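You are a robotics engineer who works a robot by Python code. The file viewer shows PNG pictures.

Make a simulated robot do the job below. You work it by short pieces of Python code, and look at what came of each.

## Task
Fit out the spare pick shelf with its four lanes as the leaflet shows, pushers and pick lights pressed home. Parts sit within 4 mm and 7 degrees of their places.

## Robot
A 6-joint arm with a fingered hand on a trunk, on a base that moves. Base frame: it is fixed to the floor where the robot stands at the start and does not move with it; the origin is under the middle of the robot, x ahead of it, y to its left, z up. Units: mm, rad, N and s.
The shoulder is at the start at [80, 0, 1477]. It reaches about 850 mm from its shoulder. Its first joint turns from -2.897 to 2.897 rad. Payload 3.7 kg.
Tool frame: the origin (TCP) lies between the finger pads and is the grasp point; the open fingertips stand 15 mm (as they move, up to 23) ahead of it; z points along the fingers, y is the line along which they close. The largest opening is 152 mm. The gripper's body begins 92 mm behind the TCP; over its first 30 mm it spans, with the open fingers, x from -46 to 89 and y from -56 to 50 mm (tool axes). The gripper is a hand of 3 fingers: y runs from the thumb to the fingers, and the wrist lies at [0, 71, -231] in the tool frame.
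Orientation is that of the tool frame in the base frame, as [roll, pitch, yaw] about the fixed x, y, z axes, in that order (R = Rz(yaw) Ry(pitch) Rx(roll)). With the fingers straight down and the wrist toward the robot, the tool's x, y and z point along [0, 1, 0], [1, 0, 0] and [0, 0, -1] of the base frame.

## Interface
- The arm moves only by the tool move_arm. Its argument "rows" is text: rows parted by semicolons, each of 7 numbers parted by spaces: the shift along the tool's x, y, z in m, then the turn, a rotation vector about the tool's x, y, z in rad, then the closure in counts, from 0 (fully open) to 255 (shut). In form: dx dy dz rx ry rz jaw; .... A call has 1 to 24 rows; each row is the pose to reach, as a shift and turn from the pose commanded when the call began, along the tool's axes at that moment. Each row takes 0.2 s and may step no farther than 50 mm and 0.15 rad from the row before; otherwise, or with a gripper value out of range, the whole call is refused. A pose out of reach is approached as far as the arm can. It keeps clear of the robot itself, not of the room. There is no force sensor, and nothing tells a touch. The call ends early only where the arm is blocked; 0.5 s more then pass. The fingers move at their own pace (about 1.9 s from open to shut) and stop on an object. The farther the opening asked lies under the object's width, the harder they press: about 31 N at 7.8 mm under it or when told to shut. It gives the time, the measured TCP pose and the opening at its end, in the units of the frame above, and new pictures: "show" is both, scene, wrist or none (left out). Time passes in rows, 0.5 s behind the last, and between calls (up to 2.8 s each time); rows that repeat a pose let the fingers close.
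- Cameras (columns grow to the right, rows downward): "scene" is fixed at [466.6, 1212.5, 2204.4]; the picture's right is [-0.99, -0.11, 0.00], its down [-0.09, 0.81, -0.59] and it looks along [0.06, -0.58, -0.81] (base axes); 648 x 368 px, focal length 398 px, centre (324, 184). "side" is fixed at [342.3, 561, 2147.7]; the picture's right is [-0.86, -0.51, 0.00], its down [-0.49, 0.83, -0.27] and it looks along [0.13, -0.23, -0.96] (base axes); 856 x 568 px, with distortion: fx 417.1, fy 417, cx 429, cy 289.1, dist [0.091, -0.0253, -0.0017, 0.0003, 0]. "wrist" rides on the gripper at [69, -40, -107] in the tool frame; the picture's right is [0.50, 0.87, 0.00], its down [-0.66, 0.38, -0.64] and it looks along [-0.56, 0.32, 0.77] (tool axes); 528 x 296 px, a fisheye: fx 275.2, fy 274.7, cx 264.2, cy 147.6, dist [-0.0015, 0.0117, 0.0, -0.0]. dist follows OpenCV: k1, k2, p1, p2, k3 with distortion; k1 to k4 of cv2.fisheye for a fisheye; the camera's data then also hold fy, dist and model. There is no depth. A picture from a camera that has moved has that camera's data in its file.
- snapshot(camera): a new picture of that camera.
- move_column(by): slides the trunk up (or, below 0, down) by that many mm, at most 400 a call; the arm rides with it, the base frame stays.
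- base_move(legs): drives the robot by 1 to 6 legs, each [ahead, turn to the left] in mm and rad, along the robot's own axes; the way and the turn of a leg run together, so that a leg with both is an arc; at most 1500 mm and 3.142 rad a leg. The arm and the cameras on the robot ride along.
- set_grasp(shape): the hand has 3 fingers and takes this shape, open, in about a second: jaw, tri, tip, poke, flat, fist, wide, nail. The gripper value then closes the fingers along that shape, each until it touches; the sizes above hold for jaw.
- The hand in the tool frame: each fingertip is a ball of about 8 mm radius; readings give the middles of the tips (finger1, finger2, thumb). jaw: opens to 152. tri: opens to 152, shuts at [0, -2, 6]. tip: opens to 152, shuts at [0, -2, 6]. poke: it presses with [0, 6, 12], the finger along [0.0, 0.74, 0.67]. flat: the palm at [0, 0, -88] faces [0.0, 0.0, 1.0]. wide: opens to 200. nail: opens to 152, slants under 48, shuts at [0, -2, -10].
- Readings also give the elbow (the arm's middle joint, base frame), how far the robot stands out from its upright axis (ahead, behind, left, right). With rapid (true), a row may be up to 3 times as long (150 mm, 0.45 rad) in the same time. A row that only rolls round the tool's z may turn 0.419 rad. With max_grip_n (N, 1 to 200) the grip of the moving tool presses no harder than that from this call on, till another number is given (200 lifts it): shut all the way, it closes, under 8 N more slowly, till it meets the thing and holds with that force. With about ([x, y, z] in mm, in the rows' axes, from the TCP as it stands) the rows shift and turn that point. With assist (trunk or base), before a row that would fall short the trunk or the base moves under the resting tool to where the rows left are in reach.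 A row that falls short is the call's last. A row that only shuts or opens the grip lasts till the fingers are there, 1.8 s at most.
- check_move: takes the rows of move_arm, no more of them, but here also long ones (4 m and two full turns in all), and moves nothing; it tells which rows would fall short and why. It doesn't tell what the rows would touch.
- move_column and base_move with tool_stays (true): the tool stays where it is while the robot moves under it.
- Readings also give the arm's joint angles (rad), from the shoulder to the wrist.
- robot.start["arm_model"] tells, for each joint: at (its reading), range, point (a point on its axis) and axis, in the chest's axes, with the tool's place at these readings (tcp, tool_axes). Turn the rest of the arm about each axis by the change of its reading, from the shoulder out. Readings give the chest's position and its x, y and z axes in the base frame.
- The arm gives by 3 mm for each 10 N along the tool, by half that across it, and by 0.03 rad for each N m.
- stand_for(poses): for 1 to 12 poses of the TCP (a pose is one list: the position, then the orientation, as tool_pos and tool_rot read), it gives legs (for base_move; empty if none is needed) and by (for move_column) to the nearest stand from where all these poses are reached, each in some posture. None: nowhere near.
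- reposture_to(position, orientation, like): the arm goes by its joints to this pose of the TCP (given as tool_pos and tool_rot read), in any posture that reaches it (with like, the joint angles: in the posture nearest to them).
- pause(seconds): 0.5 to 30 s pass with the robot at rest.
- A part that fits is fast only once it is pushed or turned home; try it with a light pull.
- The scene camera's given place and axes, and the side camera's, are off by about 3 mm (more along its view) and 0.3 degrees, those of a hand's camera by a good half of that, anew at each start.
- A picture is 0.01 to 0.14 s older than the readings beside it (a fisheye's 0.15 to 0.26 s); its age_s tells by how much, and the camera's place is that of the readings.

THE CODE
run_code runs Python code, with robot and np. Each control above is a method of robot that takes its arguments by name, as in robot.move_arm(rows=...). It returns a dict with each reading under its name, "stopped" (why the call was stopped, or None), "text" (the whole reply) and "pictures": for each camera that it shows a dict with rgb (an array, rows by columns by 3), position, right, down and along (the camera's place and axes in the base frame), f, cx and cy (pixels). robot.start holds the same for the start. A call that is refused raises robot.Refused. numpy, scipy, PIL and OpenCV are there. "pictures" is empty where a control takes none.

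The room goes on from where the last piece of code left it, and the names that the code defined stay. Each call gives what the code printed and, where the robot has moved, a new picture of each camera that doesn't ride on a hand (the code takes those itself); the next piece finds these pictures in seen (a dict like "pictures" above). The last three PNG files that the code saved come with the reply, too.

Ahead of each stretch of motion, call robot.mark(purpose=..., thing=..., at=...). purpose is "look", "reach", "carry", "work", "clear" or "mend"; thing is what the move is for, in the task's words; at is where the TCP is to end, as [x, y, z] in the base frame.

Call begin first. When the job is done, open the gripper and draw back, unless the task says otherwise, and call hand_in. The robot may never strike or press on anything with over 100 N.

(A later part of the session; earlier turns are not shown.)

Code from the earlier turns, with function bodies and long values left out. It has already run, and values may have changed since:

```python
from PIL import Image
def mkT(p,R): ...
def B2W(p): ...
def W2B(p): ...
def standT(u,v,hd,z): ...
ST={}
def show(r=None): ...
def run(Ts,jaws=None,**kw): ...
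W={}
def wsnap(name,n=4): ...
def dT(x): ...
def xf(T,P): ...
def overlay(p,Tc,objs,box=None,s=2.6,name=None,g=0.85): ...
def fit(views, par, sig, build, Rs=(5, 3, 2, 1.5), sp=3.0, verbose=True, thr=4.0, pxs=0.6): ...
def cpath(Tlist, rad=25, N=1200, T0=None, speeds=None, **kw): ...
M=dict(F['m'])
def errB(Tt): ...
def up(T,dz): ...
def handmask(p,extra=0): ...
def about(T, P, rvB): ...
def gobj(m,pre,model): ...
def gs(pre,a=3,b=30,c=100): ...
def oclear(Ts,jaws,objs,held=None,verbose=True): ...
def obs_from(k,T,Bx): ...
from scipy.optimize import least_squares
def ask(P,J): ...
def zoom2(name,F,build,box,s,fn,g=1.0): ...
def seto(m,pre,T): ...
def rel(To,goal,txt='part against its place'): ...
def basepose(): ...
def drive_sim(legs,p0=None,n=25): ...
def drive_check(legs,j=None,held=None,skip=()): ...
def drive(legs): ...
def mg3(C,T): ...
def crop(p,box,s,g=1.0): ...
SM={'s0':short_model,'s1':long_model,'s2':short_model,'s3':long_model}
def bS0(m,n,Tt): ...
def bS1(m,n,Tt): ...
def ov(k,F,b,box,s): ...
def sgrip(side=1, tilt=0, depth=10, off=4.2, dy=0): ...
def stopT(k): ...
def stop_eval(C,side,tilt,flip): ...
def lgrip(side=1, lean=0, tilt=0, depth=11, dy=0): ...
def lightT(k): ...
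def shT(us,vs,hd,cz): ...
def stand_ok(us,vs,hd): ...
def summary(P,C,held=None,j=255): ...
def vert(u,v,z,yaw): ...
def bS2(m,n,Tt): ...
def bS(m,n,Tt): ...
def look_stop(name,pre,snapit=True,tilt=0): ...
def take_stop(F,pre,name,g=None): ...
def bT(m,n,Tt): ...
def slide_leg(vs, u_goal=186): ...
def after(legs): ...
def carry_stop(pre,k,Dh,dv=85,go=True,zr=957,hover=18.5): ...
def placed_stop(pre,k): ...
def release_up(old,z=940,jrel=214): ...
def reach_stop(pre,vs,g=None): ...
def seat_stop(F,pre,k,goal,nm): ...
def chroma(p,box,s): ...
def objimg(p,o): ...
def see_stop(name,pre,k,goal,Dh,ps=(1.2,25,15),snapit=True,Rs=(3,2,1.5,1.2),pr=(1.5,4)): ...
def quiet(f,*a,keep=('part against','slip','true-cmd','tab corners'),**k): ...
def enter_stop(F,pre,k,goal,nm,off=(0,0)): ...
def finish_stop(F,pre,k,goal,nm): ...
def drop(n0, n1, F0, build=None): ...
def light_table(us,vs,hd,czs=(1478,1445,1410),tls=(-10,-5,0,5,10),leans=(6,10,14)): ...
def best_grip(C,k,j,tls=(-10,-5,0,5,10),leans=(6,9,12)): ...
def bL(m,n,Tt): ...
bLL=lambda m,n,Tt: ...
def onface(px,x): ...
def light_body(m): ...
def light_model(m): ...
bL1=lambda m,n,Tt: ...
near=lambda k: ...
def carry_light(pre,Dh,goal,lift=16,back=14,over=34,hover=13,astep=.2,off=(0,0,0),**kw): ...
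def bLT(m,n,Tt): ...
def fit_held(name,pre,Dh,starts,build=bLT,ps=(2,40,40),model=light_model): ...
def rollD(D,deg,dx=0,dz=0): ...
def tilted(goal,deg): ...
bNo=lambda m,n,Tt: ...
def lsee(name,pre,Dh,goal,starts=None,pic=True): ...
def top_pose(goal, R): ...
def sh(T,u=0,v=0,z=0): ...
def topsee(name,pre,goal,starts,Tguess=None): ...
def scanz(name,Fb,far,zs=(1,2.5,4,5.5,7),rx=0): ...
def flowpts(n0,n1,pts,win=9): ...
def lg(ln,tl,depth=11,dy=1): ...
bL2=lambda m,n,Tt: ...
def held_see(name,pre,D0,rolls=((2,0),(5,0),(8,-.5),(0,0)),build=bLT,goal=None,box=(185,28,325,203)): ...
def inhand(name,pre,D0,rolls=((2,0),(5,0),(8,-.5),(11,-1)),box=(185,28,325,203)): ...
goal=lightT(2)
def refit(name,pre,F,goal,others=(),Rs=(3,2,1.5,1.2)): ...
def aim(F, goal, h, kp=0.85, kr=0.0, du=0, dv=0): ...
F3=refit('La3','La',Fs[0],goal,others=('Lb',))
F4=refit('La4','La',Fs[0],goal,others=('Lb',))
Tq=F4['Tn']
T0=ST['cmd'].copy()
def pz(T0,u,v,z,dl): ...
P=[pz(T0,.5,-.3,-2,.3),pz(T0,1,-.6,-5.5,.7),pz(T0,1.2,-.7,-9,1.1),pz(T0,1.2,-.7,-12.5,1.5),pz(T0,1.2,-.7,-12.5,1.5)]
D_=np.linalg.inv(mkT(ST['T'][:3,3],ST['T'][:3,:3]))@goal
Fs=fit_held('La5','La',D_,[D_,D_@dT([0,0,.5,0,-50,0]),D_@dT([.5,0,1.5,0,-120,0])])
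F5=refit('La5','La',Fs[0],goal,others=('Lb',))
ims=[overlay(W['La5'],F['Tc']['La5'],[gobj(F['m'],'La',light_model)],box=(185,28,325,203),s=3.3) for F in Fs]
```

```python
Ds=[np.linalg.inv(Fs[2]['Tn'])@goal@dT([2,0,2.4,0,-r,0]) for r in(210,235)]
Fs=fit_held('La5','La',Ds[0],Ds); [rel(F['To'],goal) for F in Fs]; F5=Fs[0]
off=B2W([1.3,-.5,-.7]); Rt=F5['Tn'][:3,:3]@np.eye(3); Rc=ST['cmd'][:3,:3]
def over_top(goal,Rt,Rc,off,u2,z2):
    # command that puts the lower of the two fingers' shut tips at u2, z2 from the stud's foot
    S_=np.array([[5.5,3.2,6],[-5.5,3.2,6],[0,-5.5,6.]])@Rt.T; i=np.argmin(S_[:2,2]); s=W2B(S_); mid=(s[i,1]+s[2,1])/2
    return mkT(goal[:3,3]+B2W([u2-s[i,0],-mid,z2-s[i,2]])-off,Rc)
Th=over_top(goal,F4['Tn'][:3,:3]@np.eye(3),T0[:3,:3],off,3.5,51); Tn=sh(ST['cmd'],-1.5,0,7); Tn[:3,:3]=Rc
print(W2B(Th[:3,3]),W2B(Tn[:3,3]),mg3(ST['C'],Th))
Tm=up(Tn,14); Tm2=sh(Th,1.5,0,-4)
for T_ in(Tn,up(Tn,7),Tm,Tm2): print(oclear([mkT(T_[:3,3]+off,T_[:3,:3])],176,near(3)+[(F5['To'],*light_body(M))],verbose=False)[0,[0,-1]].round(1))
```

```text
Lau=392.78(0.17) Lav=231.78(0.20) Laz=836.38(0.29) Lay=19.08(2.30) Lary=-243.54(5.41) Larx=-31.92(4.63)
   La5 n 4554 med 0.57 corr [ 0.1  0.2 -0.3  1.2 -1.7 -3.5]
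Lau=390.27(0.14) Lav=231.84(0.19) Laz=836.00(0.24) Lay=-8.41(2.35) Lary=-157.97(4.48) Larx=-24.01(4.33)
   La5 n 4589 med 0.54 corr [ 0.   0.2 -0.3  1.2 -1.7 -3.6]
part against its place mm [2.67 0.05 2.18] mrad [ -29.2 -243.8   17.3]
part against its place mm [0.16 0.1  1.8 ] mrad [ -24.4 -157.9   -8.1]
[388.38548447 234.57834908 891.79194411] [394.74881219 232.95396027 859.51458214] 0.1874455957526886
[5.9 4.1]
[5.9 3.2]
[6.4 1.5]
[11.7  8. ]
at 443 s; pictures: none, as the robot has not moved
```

```python
ims=[overlay(W['La5'],F['Tc']['La5'],[gobj(F['m'],'La',light_model)],box=(190,33,320,198),s=3.6) for F in Fs]
ims.append(np.array(Image.fromarray(crop(W['La5'],(190,33,320,198),3.6)).resize(ims[0].shape[1::-1])))
Image.fromarray(np.hstack(ims)).save('a.png')
ims=[overlay(W['La5'],F['Tc']['La5'],[gobj(F['m'],'La',light_model)],box=(240,35,315,105),s=6.2) for F in Fs]
ims.append(np.array(Image.fromarray(crop(W['La5'],(240,35,315,105),6.2)).resize(ims[0].shape[1::-1])))
Image.fromarray(np.hstack(ims)).save('b.png')
for F in Fs: print(xf(np.linalg.inv(F['Dh']),np.array(ST['r']['fingertips'])).round(1).tolist())
```

```text
[[14.8, 13.1, 18.7], [16.0, -12.5, 17.4], [-17.2, 0.6, 17.9]]
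[[15.4, 13.5, 19.8], [17.3, -12.1, 18.8], [-16.1, 0.1, 16.3]]
at 443 s; pictures: a.png, b.png
```

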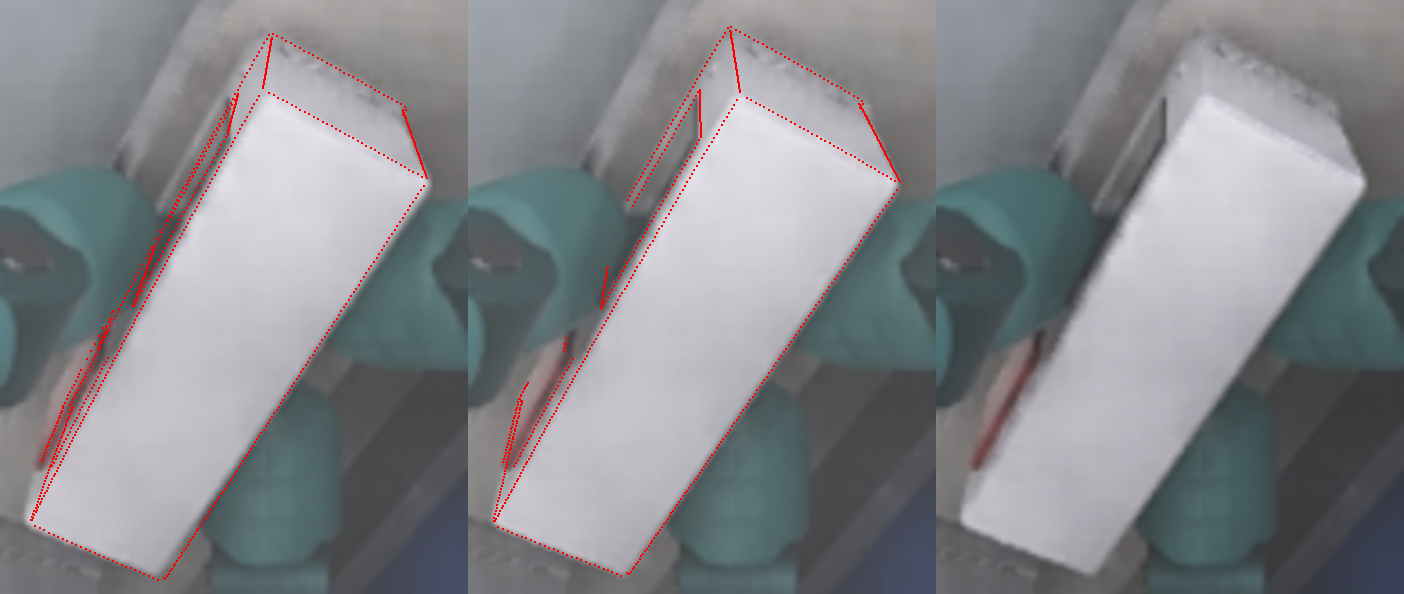

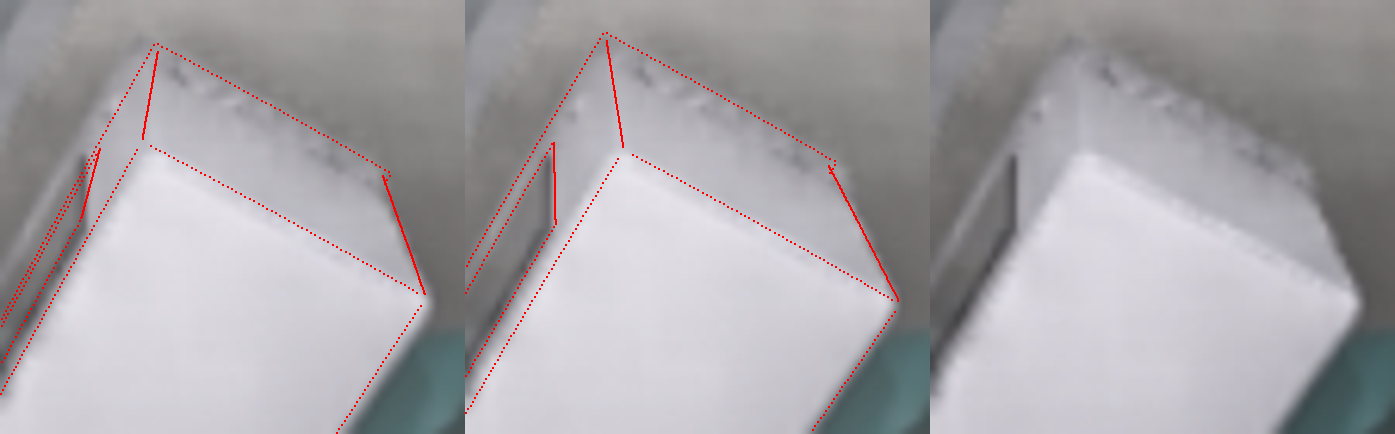

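```python
F5=Fs[1]; Th=over_top(goal,F4['Tn'][:3,:3],T0[:3,:3],off,4,50); Tn=sh(ST['cmd'],-1,0,6.5); Tm=sh(Tn,0,0,13); Tm2=sh(Th,3,0,-4)
for T_ in(Tn,up(Tn,7),Tm,Tm2,Th): print(oclear([mkT(T_[:3,3]+off,T_[:3,:3])],174,near(3)+[(F5['To'],*light_body(M))],verbose=False)[0,[0,-1]].round(1))
robot.mark(purpose='work',thing='pick light',at=sh(Th,5,0,-8)[:3,3].round().tolist())
run([Tn,Tn,Tm,Tm2,Th,Th],[174,174,174,174,174,255]); show()
Fs=topsee('La6','La',goal,[(9,0,1.8),(6,0,1.3),(3,0,1)])
```

```text
[5.3 3.9]
[5.3 2.8]
[5.6 1.9]
[9.5 8.5]
[13.1 10.6]
t 446.3 at [389.6 233.2 890.3] meas-cmd [ 0.7 -1.4 -0.5] [ 2.  2. -1.] open 0.0 chest 1478.0
t 446.3 stopped None tcpB [389.6 233.2 890.3] rot [3.011, -0.07, 1.376] open 0.0 q [-1.843, 0.122, 0.0, 1.52, 0.552, -1.822, 1.176]
  tips [[5.6, 4.1, 5.8], [-6.0, 3.8, 5.9], [-0.7, -7.3, 5.6]] base [217.5 -34. ] -42.5 chest z 1478.0
Traceback (most recent call last):
  File "code312", line 5, in <module>
    Fs=topsee('La6','La',goal,[(9,0,1.8),(6,0,1.3),(3,0,1)])
  File "code287", line 8, in topsee
    p=W[name]; p['mask']=handmask(p); F0=fit([(name,p,(1.2,4))],M,{'yaw':.01},bT,Rs=(5,3,2),thr=3,verbose=False); Ti=np.linalg.inv(F0['Tt'][name])
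                         ~~~~~~~~^^^
  File "code35", line 11, in handmask
    k=np.linspace(0,6.28,20)[:,None]; uv=proj(q,c+rr*(np.cos(k)*e1+np.sin(k)*e2)); cv2.fillConvexPoly(m,uv.round().astype(np.int32),1)
                                         ~~~~^^^^^^^^^^^^^^^^^^^^^^^^^^^^^^^^^^^^
  File "code2", line 15, in proj
    P=np.atleast_2d(np.array(P,float)); C=(P-p['position'])@Rc(p).T; K,d=Kd(p)
                                                            ~~^^^
TypeError: 'numpy.ndarray' object is not callable
at 446 s; pictures: scene, side
```

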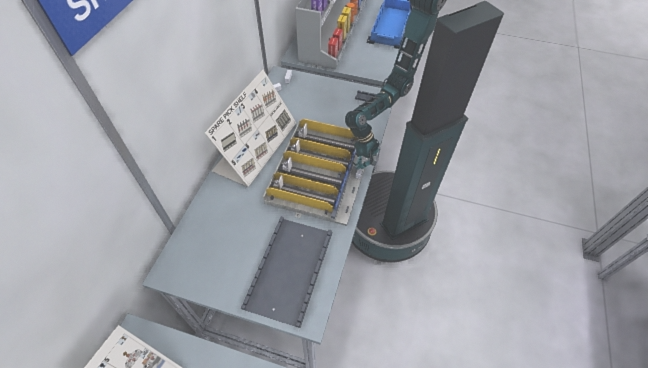

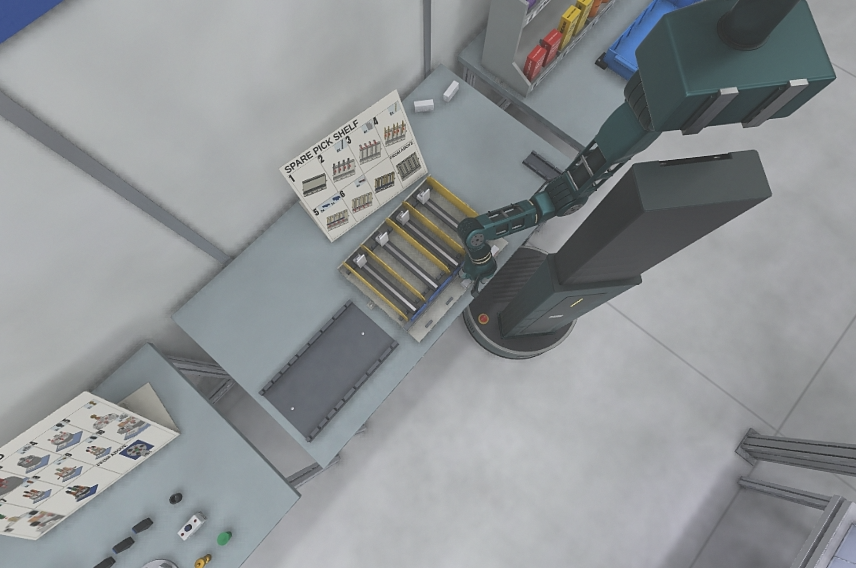

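```python
def Rc(p): return np.array([p['right'],p['down'],p['along']],float)
Fs=topsee('La6','La',goal,[(9,0,1.8),(6,0,1.3),(3,0,1)])
```

```text
Lau=390.23(0.19) Lav=232.24(0.21) Laz=837.08(0.66) Lay=-1.24(4.48) Lary=-135.75(7.03) Larx=-20.25(7.11)
   La6 n 4608 med 0.49 corr [ 0.4 -0.   0.9  0.4 -1.5  1.2]
Lau=390.22(0.18) Lav=232.17(0.21) Laz=836.74(0.67) Lay=-0.20(4.51) Lary=-128.11(6.88) Larx=-20.47(7.15)
   La6 n 4609 med 0.49 corr [ 0.4 -0.   0.9  0.4 -1.5  1.2]
Lau=390.39(0.19) Lav=231.90(0.23) Laz=835.64(0.69) Lay=4.93(4.72) Lary=-109.25(6.40) Larx=-22.03(7.17)
   La6 n 4584 med 0.48 corr [ 0.4 -0.   0.9  0.5 -1.4  1.2]
part against its place mm [0.13 0.5  2.88] mrad [ -20.2 -135.8   -0.4]
part against its place mm [0.11 0.43 2.54] mrad [ -20.3 -128.1    0.7]
part against its place mm [0.28 0.17 1.44] mrad [ -21.6 -109.3    5.9]
true-cmd (array([ 1.43, -0.6 , -0.73]), array([ 0.1,  3.2, -2.9])) tips [[5.1, 8.2, 51.0], [4.7, -3.4, 50.1], [-6.3, 2.0, 49.3]]
at 446 s; pictures: a.png
```

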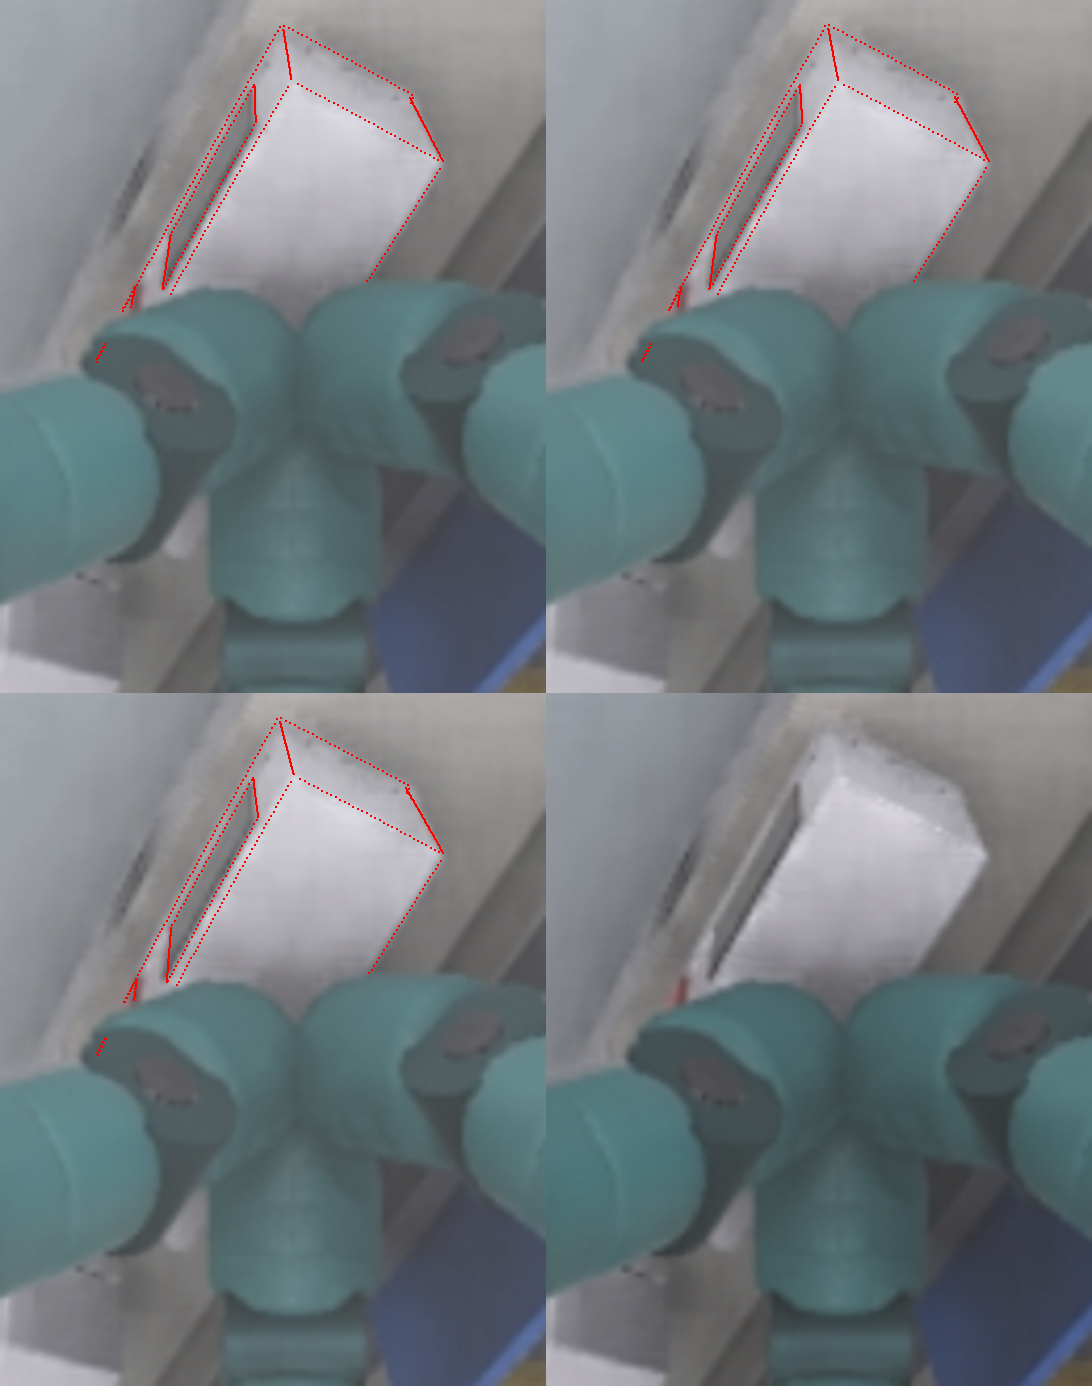

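```python
T0=ST['cmd'].copy(); P=[sh(T0,0,0,-3.8),sh(T0,1,0,-6.3),sh(T0,2.8,0,-8.7),sh(T0,4.4,0,-11.5),sh(T0,4.6,0,-16.3),sh(T0,4.6,0,-16.3)]
run(P,255,max_grip_n=30); show()
Fs=topsee('La7','La',goal,[(0,0,0),(3,0,.6),(-2,0,.4)])
```

```text
t 447.6 at [394.8 234.2 881.6] meas-cmd [ 1.4 -0.4  7.1] [ 7.  3. -1.] open 0.0 chest 1477.9
t 447.6 stopped None tcpB [394.8 234.2 881.6] rot [3.012, -0.075, 1.376] open 0.0 q [-1.831, 0.134, 0.0, 1.468, 0.545, -1.792, 1.141]
  tips [[5.3, 2.9, 6.8], [-5.3, 3.0, 6.0], [-0.2, -5.3, 4.7]] base [217.5 -34. ] -42.5 chest z 1477.9
Lau=389.90(0.17) Lav=231.83(0.21) Laz=835.18(0.56) Lay=-7.45(3.99) Lary=-7.08(6.17) Larx=-25.25(6.46)
   La7 n 4675 med 0.52 corr [-1.  -0.6  0.5  0.7 -2.3  0.5]
Lau=389.94(0.17) Lav=231.90(0.20) Laz=835.38(0.55) Lay=-6.58(3.87) Lary=-13.22(6.23) Larx=-24.66(6.34)
   La7 n 4670 med 0.52 corr [-1.  -0.6  0.5  0.7 -2.3  0.5]
Lau=389.86(0.17) Lav=231.83(0.21) Laz=835.23(0.56) Lay=-7.31(4.03) Lary=-5.20(6.14) Larx=-25.61(6.48)
   La7 n 4677 med 0.52 corr [-1.  -0.6  0.5  0.7 -2.3  0.5]
part against its place mm [-0.21  0.09  0.98] mrad [-25.3  -7.   -5.4]
part against its place mm [-0.17  0.16  1.18] mrad [-24.7 -13.2  -4.6]
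part against its place mm [-0.25  0.09  1.03] mrad [-25.6  -5.1  -5.2]
true-cmd (array([ 1.34, -0.78,  6.94]), array([ 3.8,  3.9, -1.2])) tips [[8.5, 7.8, 41.3], [8.4, -2.8, 41.3], [0.1, 2.3, 41.9]]
at 448 s; pictures: scene, side, a.png
```

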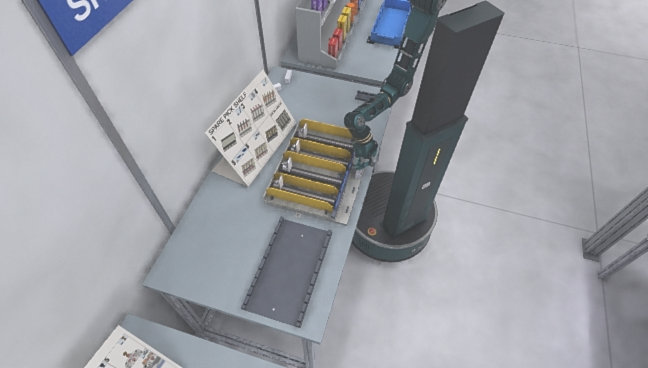

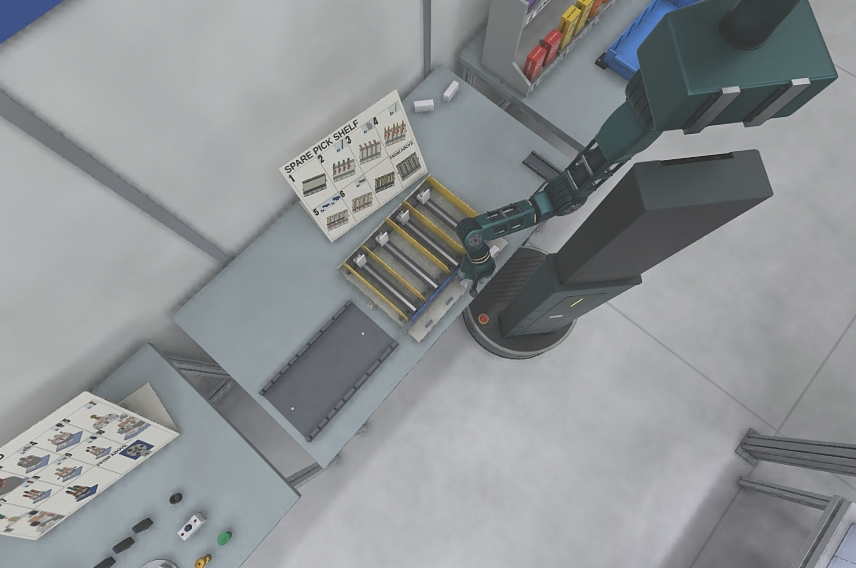

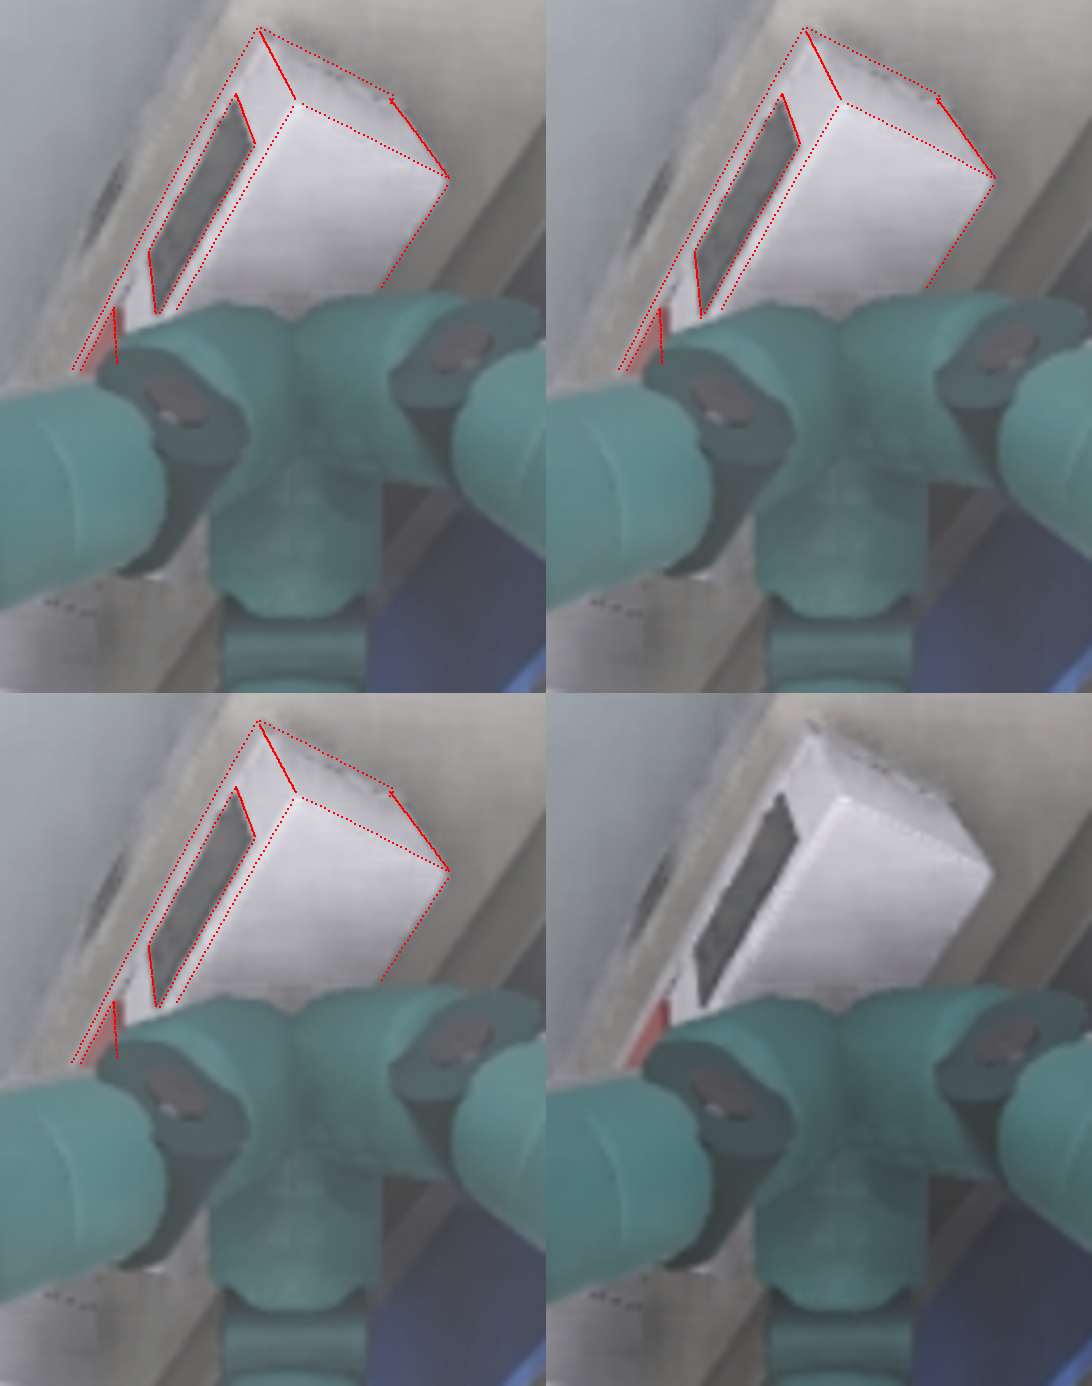

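```python
F7=Fs[0]; seto(M,'La',goal)
def regrip(goal,off,ln=8,tl=4,depth=10,jo=178,fN=4):
    G=goal@lg(ln,tl,depth); G=sh(G,.4); Gc=mkT(G[:3,3]-off,G[:3,:3]); T4=ST['cmd'].copy(); Ta=sh(T4,-.3,0,12); Tb=mkT(np.r_[Gc[:2,3],Ta[2,3]],Gc[:3,:3])
    P=[sh(T4,0,0,7),Ta,Tb,Tb,up(Gc,11),up(Gc,2),Gc,Gc]; J=[255,255,jo,jo,jo,jo,jo,210]
    print([oclear([mkT(T_[:3,3]+off,T_[:3,:3])],j,near(3),verbose=False).min().round(1) for T_,j in zip(P,J)],min(mg3(ST['C'],T_) for T_ in P))
    t=ask(P,J); assert 'every row is in reach' in t
    robot.mark(purpose='work',thing='pick light',at=Gc[:3,3].round().tolist()); run(P,J,max_grip_n=fN); show(); return G,Gc
G,Gc=regrip(goal,B2W([1.4,-.6,-.7]))
wsnap('La8',6); D_=np.linalg.inv(G)@goal; Fs=fit_held('La8','La',D_,[D_,D_@dT([0,0,1,-20,0,0]),D_@dT([0,0,.3,0,-30,0])]); [rel(F['To'],goal) for F in Fs]
F8=refit('La8','La',Fs[0],goal,others=('Lb',)); zoom2('La8',F8,bLT,(150,15,350,215),3.4,'a.png')
```

```text
[np.float64(16.4), np.float64(18.2), np.float64(7.7), np.float64(7.7), np.float64(5.8), np.float64(3.6), np.float64(2.9), np.float64(5.5)] 0.19756956672321757
every row is in reach
fingertips at the last pose, as now bent (base frame): [[437.0, 157.0, 857.0], [435.0, 148.0, 856.0], [428.0, 154.0, 857.0]]
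t 450.4 at [396.1 232.1 861.6] meas-cmd [ 1.5 -0.8 -1.2] [ 2.  2. -2.] open 33.0 chest 1478.0
t 450.4 stopped None tcpB [396.1 232.1 861.6] rot [3.004, -0.071, 1.376] open 33.0 q [-1.831, 0.134, 0.0, 1.398, 0.531, -1.73, 1.103]
  tips [[19.6, 10.9, 5.1], [-19.1, 11.0, 5.6], [1.0, -25.1, 6.0]] base [217.5 -34. ] -42.5 chest z 1478.0
Lau=390.26(0.15) Lav=231.82(0.20) Laz=834.10(0.25) Lay=-9.04(2.74) Lary=-8.54(4.94) Larx=-16.55(4.93)
   La8 n 4605 med 0.55 corr [-0.7  0.   0.3  0.4  1.4 -1.3]
Lau=390.26(0.15) Lav=231.82(0.20) Laz=834.10(0.25) Lay=-9.20(2.74) Lary=-8.65(4.93) Larx=-16.97(4.92)
   La8 n 4602 med 0.55 corr [-0.7  0.   0.3  0.4  1.3 -1.3]
Lau=390.28(0.15) Lav=231.86(0.20) Laz=834.15(0.25) Lay=-8.40(2.73) Lary=-10.44(4.98) Larx=-15.30(4.94)
   La8 n 4607 med 0.55 corr [-0.7  0.   0.3  0.4  1.4 -1.3]
part against its place mm [ 0.16  0.08 -0.1 ] mrad [-16.6  -8.5  -6.9]
part against its place mm [ 0.16  0.08 -0.1 ] mrad [-17.   -8.6  -7.1]
part against its place mm [ 0.18  0.12 -0.05] mrad [-15.3 -10.4  -6.3]
part against its place mm [ 0.05 -0.09 -0.03] mrad [-17.   -8.2  -9.3]
true-cmd (array([ 1.5 , -0.87, -1.31]), array([ 2.1,  2. , -2.9]))
Lb mm [-0.29  0.05 -0.  ] mrad [ 0.   1.4 -8. ]
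{'s0': (np.float64(0.1), np.float64(-1.2), 1), 's1': (np.float64(0.2), np.float64(-0.9), 3), 's2': (np.float64(0.0), np.float64(0.0), 0), 's3': (np.float64(0.2), np.float64(0.2), 5)} {0: -2, 1: 8, 2: 2, 3: 1, 4: 1}
at 450 s; pictures: scene, side, a.png
```

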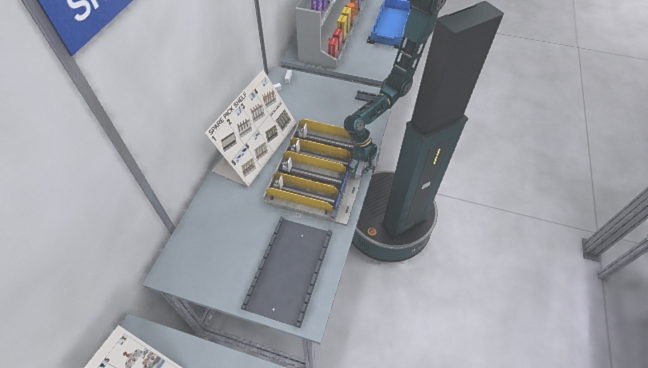

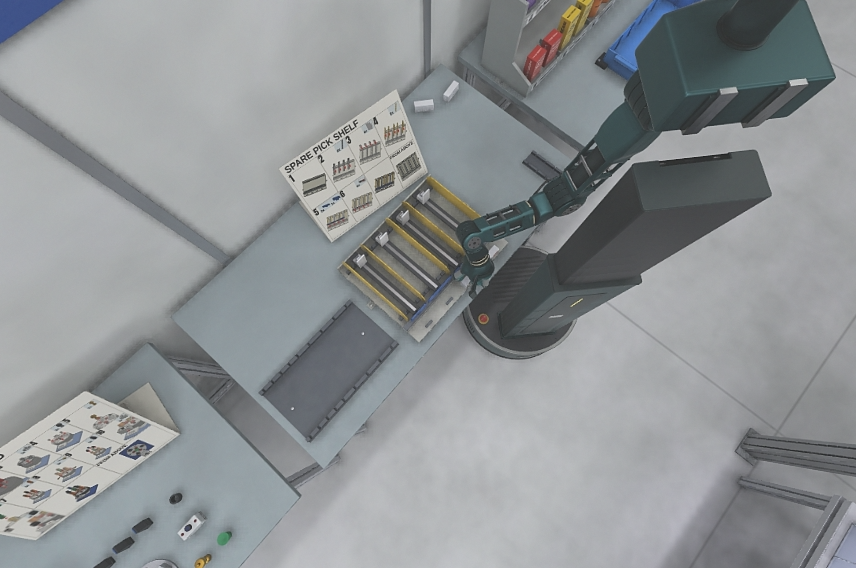

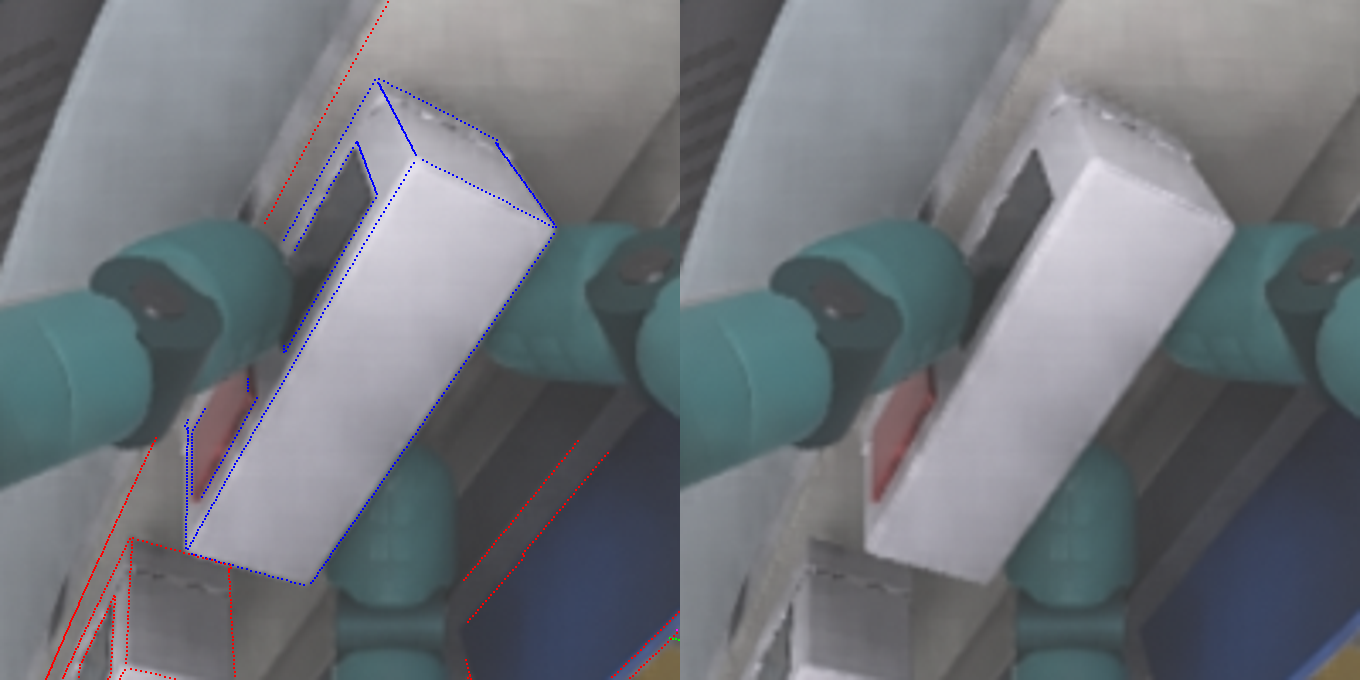

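```python
Tp=sh(Gc,.8,0,3); run([sh(Gc,.4,0,1.6),Tp,Tp],210); show()
wsnap('La9',6); Fs=fit_held('La9','La',F8['Dh'],[F8['Dh']@dT([0,0,-1,0,0,0]),F8['Dh']@dT([0,0,-.5,0,-30,0])]); [rel(F['To'],goal) for F in Fs]
F9=Fs[0]; print(errB(F9['Tn'])); drop('La8','La9',F8,bLT); zoom2('La9',F9,bLT,(150,15,350,215),3.4,'a.png')
```

```text
t 451.1 at [396.3 231.7 863.5] meas-cmd [ 1.  -1.2 -2.3] [ 2.  2. -2.] open 31.5 chest 1478.0
t 451.1 stopped None tcpB [396.3 231.7 863.5] rot [3.004, -0.071, 1.376] open 31.5 q [-1.829, 0.133, 0.0, 1.405, 0.531, -1.737, 1.105]
  tips [[17.4, 10.6, 5.2], [-17.6, 10.2, 5.5], [1.0, -25.1, 6.0]] base [217.5 -34. ] -42.5 chest z 1478.0
Lau=390.14(0.15) Lav=231.74(0.20) Laz=834.19(0.26) Lay=-8.25(2.69) Lary=-7.00(4.82) Larx=-17.66(4.64)
   La9 n 4597 med 0.55 corr [-0.2 -0.4  0.9  1.4  0.6 -1.2]
Lau=390.14(0.15) Lav=231.80(0.20) Laz=834.28(0.25) Lay=-6.75(2.64) Lary=-9.31(4.85) Larx=-16.07(4.59)
   La9 n 4602 med 0.55 corr [-0.2 -0.4  0.9  1.4  0.6 -1.2]
part against its place mm [ 0.03  0.   -0.02] mrad [-17.7  -6.9  -6.1]
part against its place mm [0.03 0.06 0.08] mrad [-16.1  -9.3  -4.6]
(array([ 1.15, -0.76, -3.31]), array([ 1.5,  3.2, -0.7]))
La8 La9 n 2515 tool moved [0.36 0.03 1.05] commanded [0.8 0.  3. ] rot [ 0.7 -0.2 -0.2] med 0.08
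at 451 s; pictures: scene, side, a.png
```

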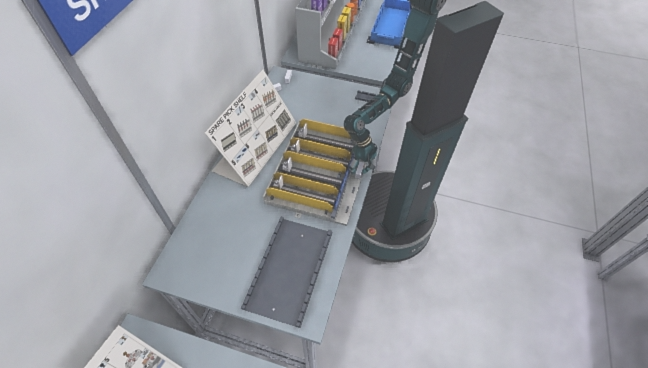

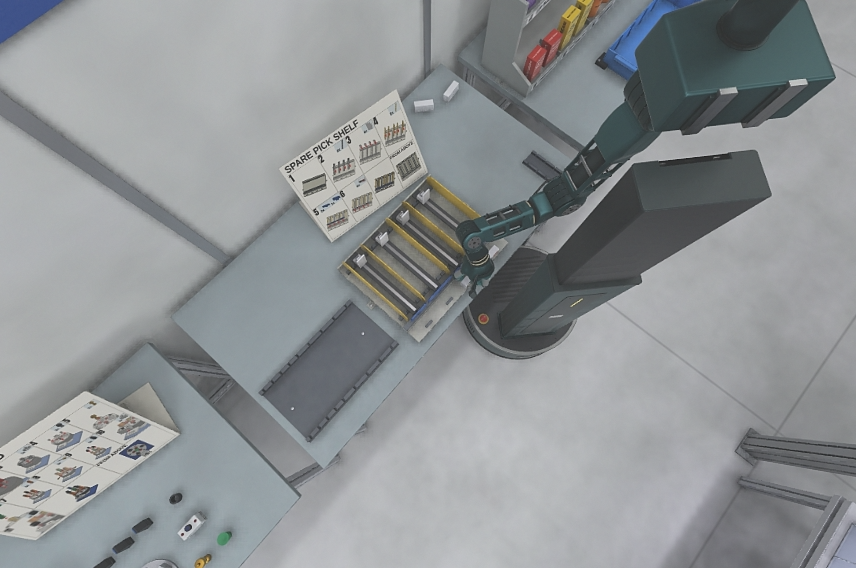

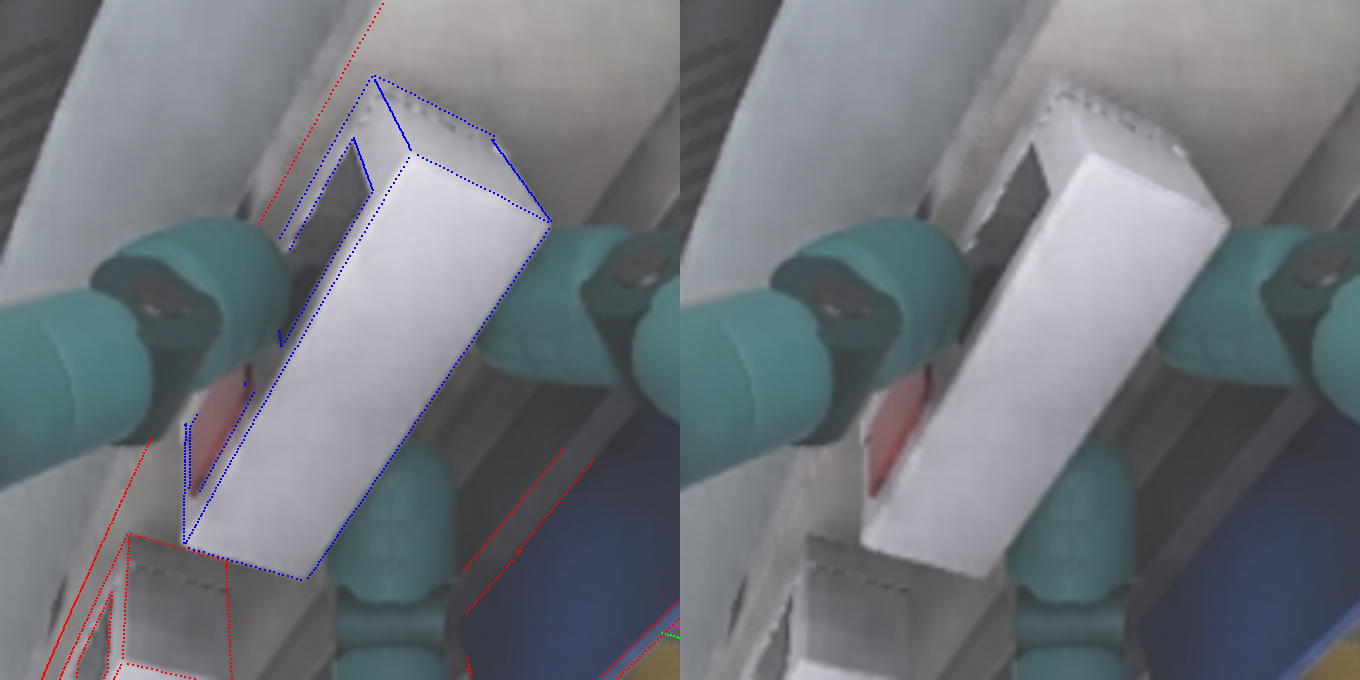

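```python
obs_from('La',goal,light_body(M)[1]); seto(M,'La',goal)
import time; t0=time.time()
def score(C,k,j,ln=13.5,tls=(-8,-4,0,4,8)):
    out=[]
    for tl in tls:
        T=gobj(M,k,light_model)[0]@lg(ln,tl); a=min(mg3(C,up(T,z)) for z in(0,36))
        if a<0: out.append((-1,tl,-1,-1)); continue
        T=lightT(j)@lg(7,tl); b=min(mg3(C,up(T,z)) for z in(-6,34)); out.append((round(float(min(a,b)-.004*abs(tl)),2),tl,round(float(a),2),round(float(b),2)))
    return max(out)
for ang,hd in((31,-42.5),(31,0),(22,22),(15,15),(15,0),(8,8),(2,2),(2,-10)):
    bu,bv=377-316*np.sin(np.radians(ang)),-304+316*np.cos(np.radians(ang))
    for cz in(1440,1400,1350,1290):
        C=standT(bu,bv,hd,cz); r=[score(C,k,j) for k,j in(('Lc',1),('Ld',0),('Lc',0),('Ld',1))]
        if max(min(r[0][0],r[1][0]),min(r[2][0],r[3][0]))>0: print(round(bu),round(bv),hd,cz,r)
print(time.time()-t0)
```

```text
366 12 2 1400 [(0.19, 8, 0.39, 0.23), (0.24, 4, 0.29, 0.25), (0.26, 8, 0.39, 0.29), (0.15, 4, 0.29, 0.17)]
366 12 2 1350 [(0.03, 8, 0.57, 0.06), (0.12, 8, 0.27, 0.15), (0.12, 8, 0.57, 0.15), (0.03, 8, 0.27, 0.06)]
366 12 -10 1400 [(0.2, 8, 0.47, 0.23), (0.26, 4, 0.34, 0.27), (0.28, 8, 0.47, 0.31), (0.16, 8, 0.19, 0.23)]
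366 12 -10 1350 [(0.04, 8, 0.54, 0.07), (0.14, 8, 0.3, 0.17), (0.14, 8, 0.54, 0.17), (0.04, 8, 0.3, 0.07)]
0.43973636627197266
at 451 s; pictures: none, as the robot has not moved
```

```python
for bu,hd in((355,-10),(360,-5),(366,-5),(366,0),(375,0),(350,-15),(340,-20)):
    bv=-304+np.sqrt(317**2-(377-bu)**2); h=np.radians(hd); col=max(bu+x*np.cos(h)-y*np.sin(h) for x in(-65,-265) for y in(-115,115))
    for cz in(1425,1410,1395):
        C=standT(bu,bv,hd,cz); print(bu,round(bv),hd,cz,'col %.0f'%(342-col),[score(C,k,j) for k,j in(('Lc',1),('Ld',0))])
print(basepose())
```

```text
355 12 -10 1425 col 31 [(-1, 8, -1, -1), (0.16, -8, 0.19, 0.27)]
355 12 -10 1410 col 31 [(0.21, 8, 0.26, 0.24), (0.22, -4, 0.29, 0.23)]
355 12 -10 1395 col 31 [(0.16, 8, 0.4, 0.19), (0.21, 0, 0.32, 0.21)]
360 13 -5 1425 col 37 [(0.01, 8, 0.05, 0.3), (0.21, -8, 0.24, 0.26)]
360 13 -5 1410 col 37 [(0.22, 8, 0.29, 0.25), (0.25, 0, 0.25, 0.25)]
360 13 -5 1395 col 37 [(0.17, 8, 0.42, 0.2), (0.22, 4, 0.28, 0.24)]
366 13 -5 1425 col 31 [(0.17, 8, 0.2, 0.31), (0.26, -4, 0.27, 0.28)]
366 13 -5 1410 col 31 [(0.23, 8, 0.36, 0.26), (0.26, 0, 0.3, 0.26)]
366 13 -5 1395 col 31 [(0.18, 8, 0.47, 0.21), (0.23, 4, 0.32, 0.25)]
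366 13 0 1425 col 41 [(0.09, 8, 0.12, 0.31), (0.22, -4, 0.24, 0.27)]
366 13 0 1410 col 41 [(0.23, 8, 0.32, 0.26), (0.25, 0, 0.28, 0.25)]
366 13 0 1395 col 41 [(0.18, 8, 0.44, 0.21), (0.22, 4, 0.3, 0.24)]
375 13 0 1425 col 32 [(0.25, 8, 0.28, 0.32), (0.28, 0, 0.28, 0.31)]
375 13 0 1410 col 32 [(0.24, 8, 0.42, 0.27), (0.28, 4, 0.31, 0.3)]
375 13 0 1395 col 32 [(0.19, 8, 0.52, 0.23), (0.26, 8, 0.32, 0.29)]
350 12 -15 1425 col 25 [(-1, 8, -1, -1), (0.06, -8, 0.09, 0.28)]
350 12 -15 1410 col 25 [(0.18, 8, 0.21, 0.23), (0.2, -4, 0.22, 0.24)]
350 12 -15 1395 col 25 [(0.15, 8, 0.36, 0.19), (0.22, 0, 0.27, 0.22)]
340 11 -20 1425 col 24 [(-1, 8, -1, -1), (-1, 8, -1, -1)]
340 11 -20 1410 col 24 [(-1, 8, -1, -1), (0.08, -8, 0.11, 0.24)]
340 11 -20 1395 col 24 [(0.14, 8, 0.25, 0.17), (0.18, -4, 0.22, 0.2)]
[217.54945577 -33.97534831  -0.74175911]
at 451 s; pictures: none, as the robot has not moved
```

```python
Tn=sh(Gc,.4,0,.8); Ta=sh(Tn,-2,0,36); P=[Tn,Tn]+cpath([Ta],T0=Tn,step=18,land=(.5,.1),start=(.5,)); J=[210]+[180]*(len(P)-1)
t=ask(P,J); assert 'every row is in reach' in t
robot.mark(purpose='clear',thing='pick light',at=Ta[:3,3].round().tolist()); run(P,J); show()
g=np.array([366,14,np.radians(-3)])
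x=least_squares(lambda x:(drive_sim([[0,x[0]],[x[1],x[2]]])[-1]-g)*[1,1,200],[1.3,160,-.6],x_scale=[1,200,1]).x; legs=[[0,float(x[0])],[float(x[1]),float(x[2])]]; print(legs); O=drive_check(legs)
C2,Sh=after(legs); print(W2B((Sh@ST['T'])[:3,3]))
wsnap('La10',6); p=W['La10']; p['mask']=handmask(p); Fq=fit([('La10',p,(1.2,4))],M,{**gs('La',1,25,25),**gs('Lb',1,25,25)},bLT,Rs=(4,3,2,1.5),thr=2.5,sp=1.5)
for k in('La','Lb'): rel(gobj(Fq['m'],k,light_model)[0],gobj(M,k,light_model)[0],k)
Image.fromarray(crop(p,(0,0,528,296),2.4,.85)).save('a.png')
```

```text
every row is in reach
fingertips at the last pose, as now bent (base frame): [[446.0, 169.0, 897.0], [438.0, 134.0, 894.0], [408.0, 158.0, 890.0]]
t 453.2 at [393.7 232.5 899.2] meas-cmd [ 0.8 -0.4 -0.4] [ 3.  2. -1.] open 45.8 chest 1478.0
t 453.2 stopped None tcpB [393.7 232.5 899.2] rot [3.004, -0.072, 1.377] open 45.8 q [-1.834, 0.12, 0.0, 1.56, 0.548, -1.855, 1.183]
  tips [[27.2, 16.5, 5.7], [-26.8, 15.3, 6.2], [0.0, -30.3, 5.9]] base [217.5 -34. ] -42.5 chest z 1478.0
[[0, 1.4192778112345705], [159.52208193217356, -0.7298785772617821]]
ends [366.  14.] -3.0 column to bench edge 35 base centre to leg 314 hand 11 s0
[333.38066848 330.79478342 899.26776104]
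Lau=390.47(0.19) Lav=231.64(0.22) Laz=833.98(0.35) Lay=-7.28(3.35) Lary=-9.24(6.02) Larx=-13.81(6.46) Lbu=390.01(0.21) Lbv=131.28(0.64) Lbz=833.87(0.51) Lby=-12.46(3.13) Lbry=-2.56(7.01) Lbrx=-10.82(5.43)
   La10 n 4448 med 0.42 corr [-1.   0.5  0.8 -0.3 -1.2  0.8]
La mm [ 0.36 -0.1  -0.22] mrad [-13.8  -9.2  -5.2]
Lb mm [ 0.12 -0.46 -0.33] mrad [-10.8  -2.5 -10.3]
at 453 s; pictures: scene, side, a.png
```

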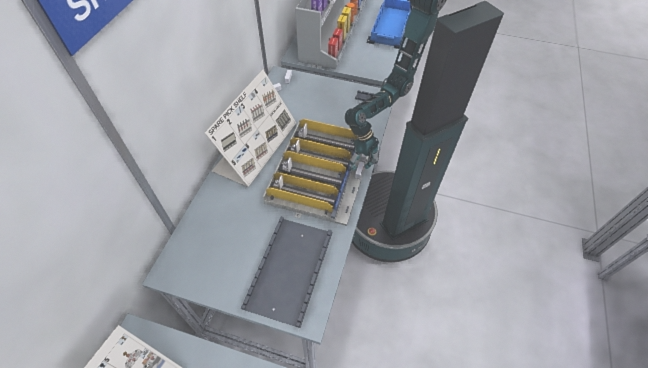

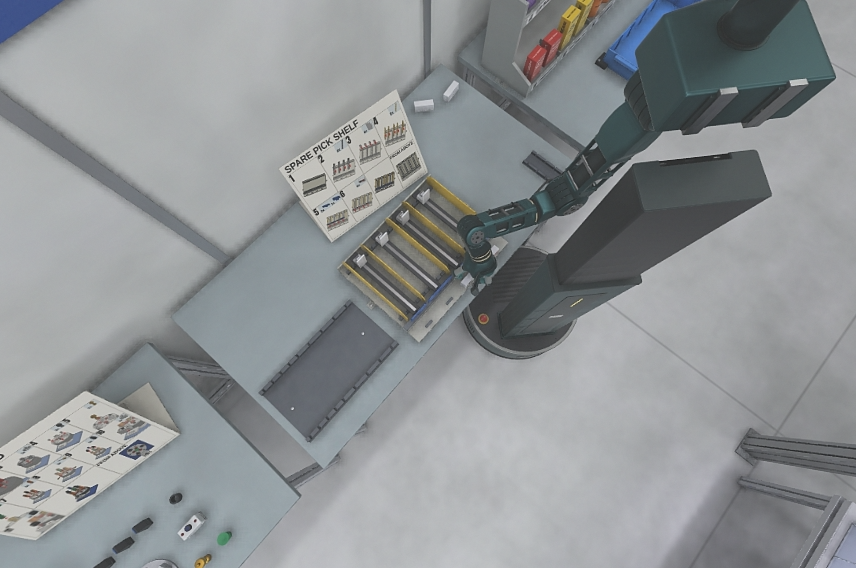

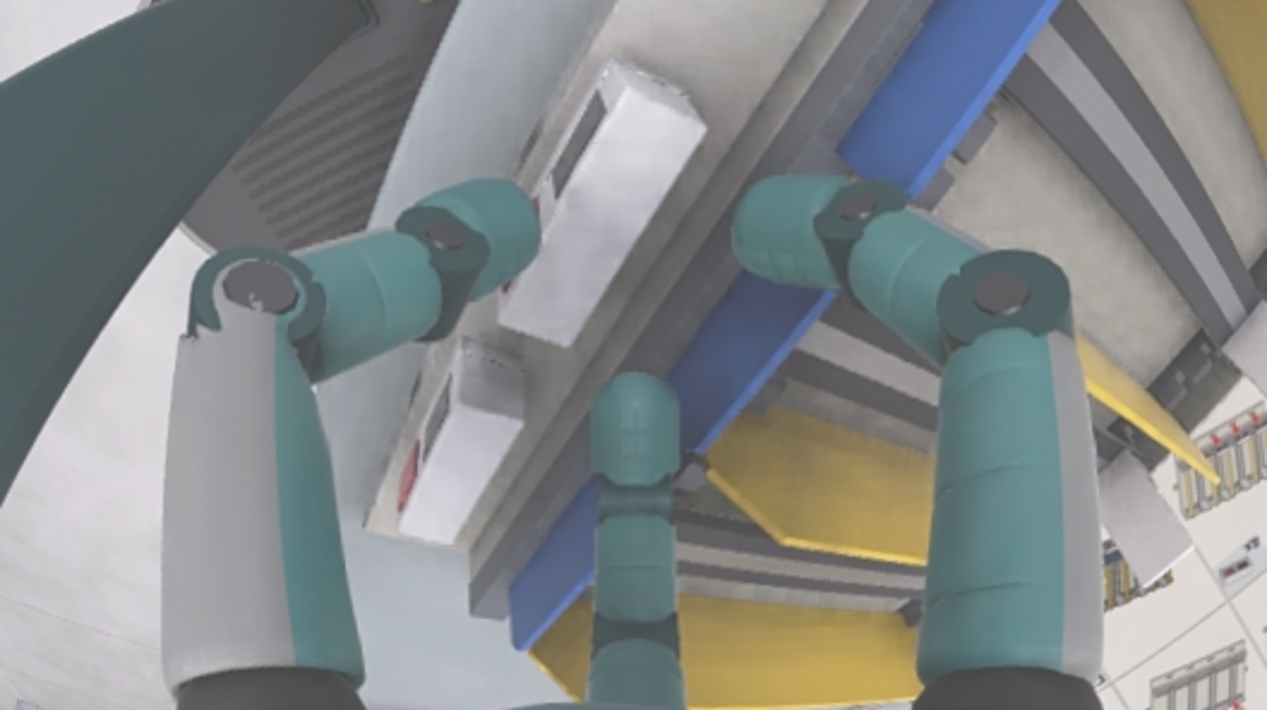

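```python
g=np.array([365,18,np.radians(-3)])
x=least_squares(lambda x:(drive_sim([[0,x[0]],[x[1],x[2]]])[-1]-g)*[1,1,200],[1.3,160,-.6],x_scale=[1,200,1]).x; legs=[[0,float(x[0])],[float(x[1]),float(x[2])]]; print(legs); O=drive_check(legs)
gLc=lg(13.5,8); G=gobj(M,'Lc',light_model)[0]@gLc
robot.mark(purpose='reach',thing='pick light',at=G[:3,3].round().tolist()); drive(legs)
b=basepose()
for cz in(1425,1415,1405,1395):
    C=standT(b[0],b[1],np.degrees(b[2]),cz); print(cz,[score(C,k,j) for k,j in(('Lc',1),('Ld',0))])
```

```text
[[0, 1.4719078088884507], [160.39757606621274, -0.7825085749156626]]
ends [365.  18.] -3.0 column to bench edge 36 base centre to leg 314 hand 11 s0
t 460.8 stopped stopped in leg 1: the robot was blocked (the scanner: something stands in the base's way); the commanded pose is now the measured one tcpB [ 27.4 224.3 899.4] rot [3.004, -0.071, 2.603] open 45.8 q [-1.834, 0.12, 0.0, 1.557, 0.548, -1.854, 1.183]
  tips [[27.2, 16.5, 5.7], [-26.8, 15.3, 6.2], [0.0, -30.3, 5.9]] base [215.5 -35.6] 27.7 chest z 1478.4
t: 460.8
tool_pos: [69.3, 215.1, 899.4]
tool_rot: [3.004, -0.071, 2.603]
opening: 45.8
shape: jaw
fingertips: [[27.2, 16.5, 5.7], [-26.8, 15.3, 6.2], [0.0, -30.3, 5.9]]
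joint angles: [-1.834, 0.12, 0.0, 1.557, 0.548, -1.854, 1.183]
elbow: [246.4, 14.0, 1144.4]
trunk travel left (down, up): [-839.0, 1.0]
robot x, y, heading: [204.9, -75.7, 0.293]
stands out: [268.0, 268.0, 382.0, 304.0]
chest position: [207.1, -72.4, 1478.4]
chest axes: [[0.9578, 0.2876, 0.0], [-0.2876, 0.9578, -0.0001], [-0.0001, 0.0001, 1.0]]
stopped in leg 1: the robot was blocked (the scanner: something stands in the base's way); the commanded pose is now the measured one
1425 [(-1, 8, -1, -1), (-1, 8, -1, -1)]
1415 [(-1, 8, -1, -1), (-1, 8, -1, -1)]
1405 [(-1, 8, -1, -1), (-1, 8, -1, -1)]
1395 [(-1, 8, -1, -1), (-1, 8, -1, -1)]
at 461 s; pictures: scene, side
```

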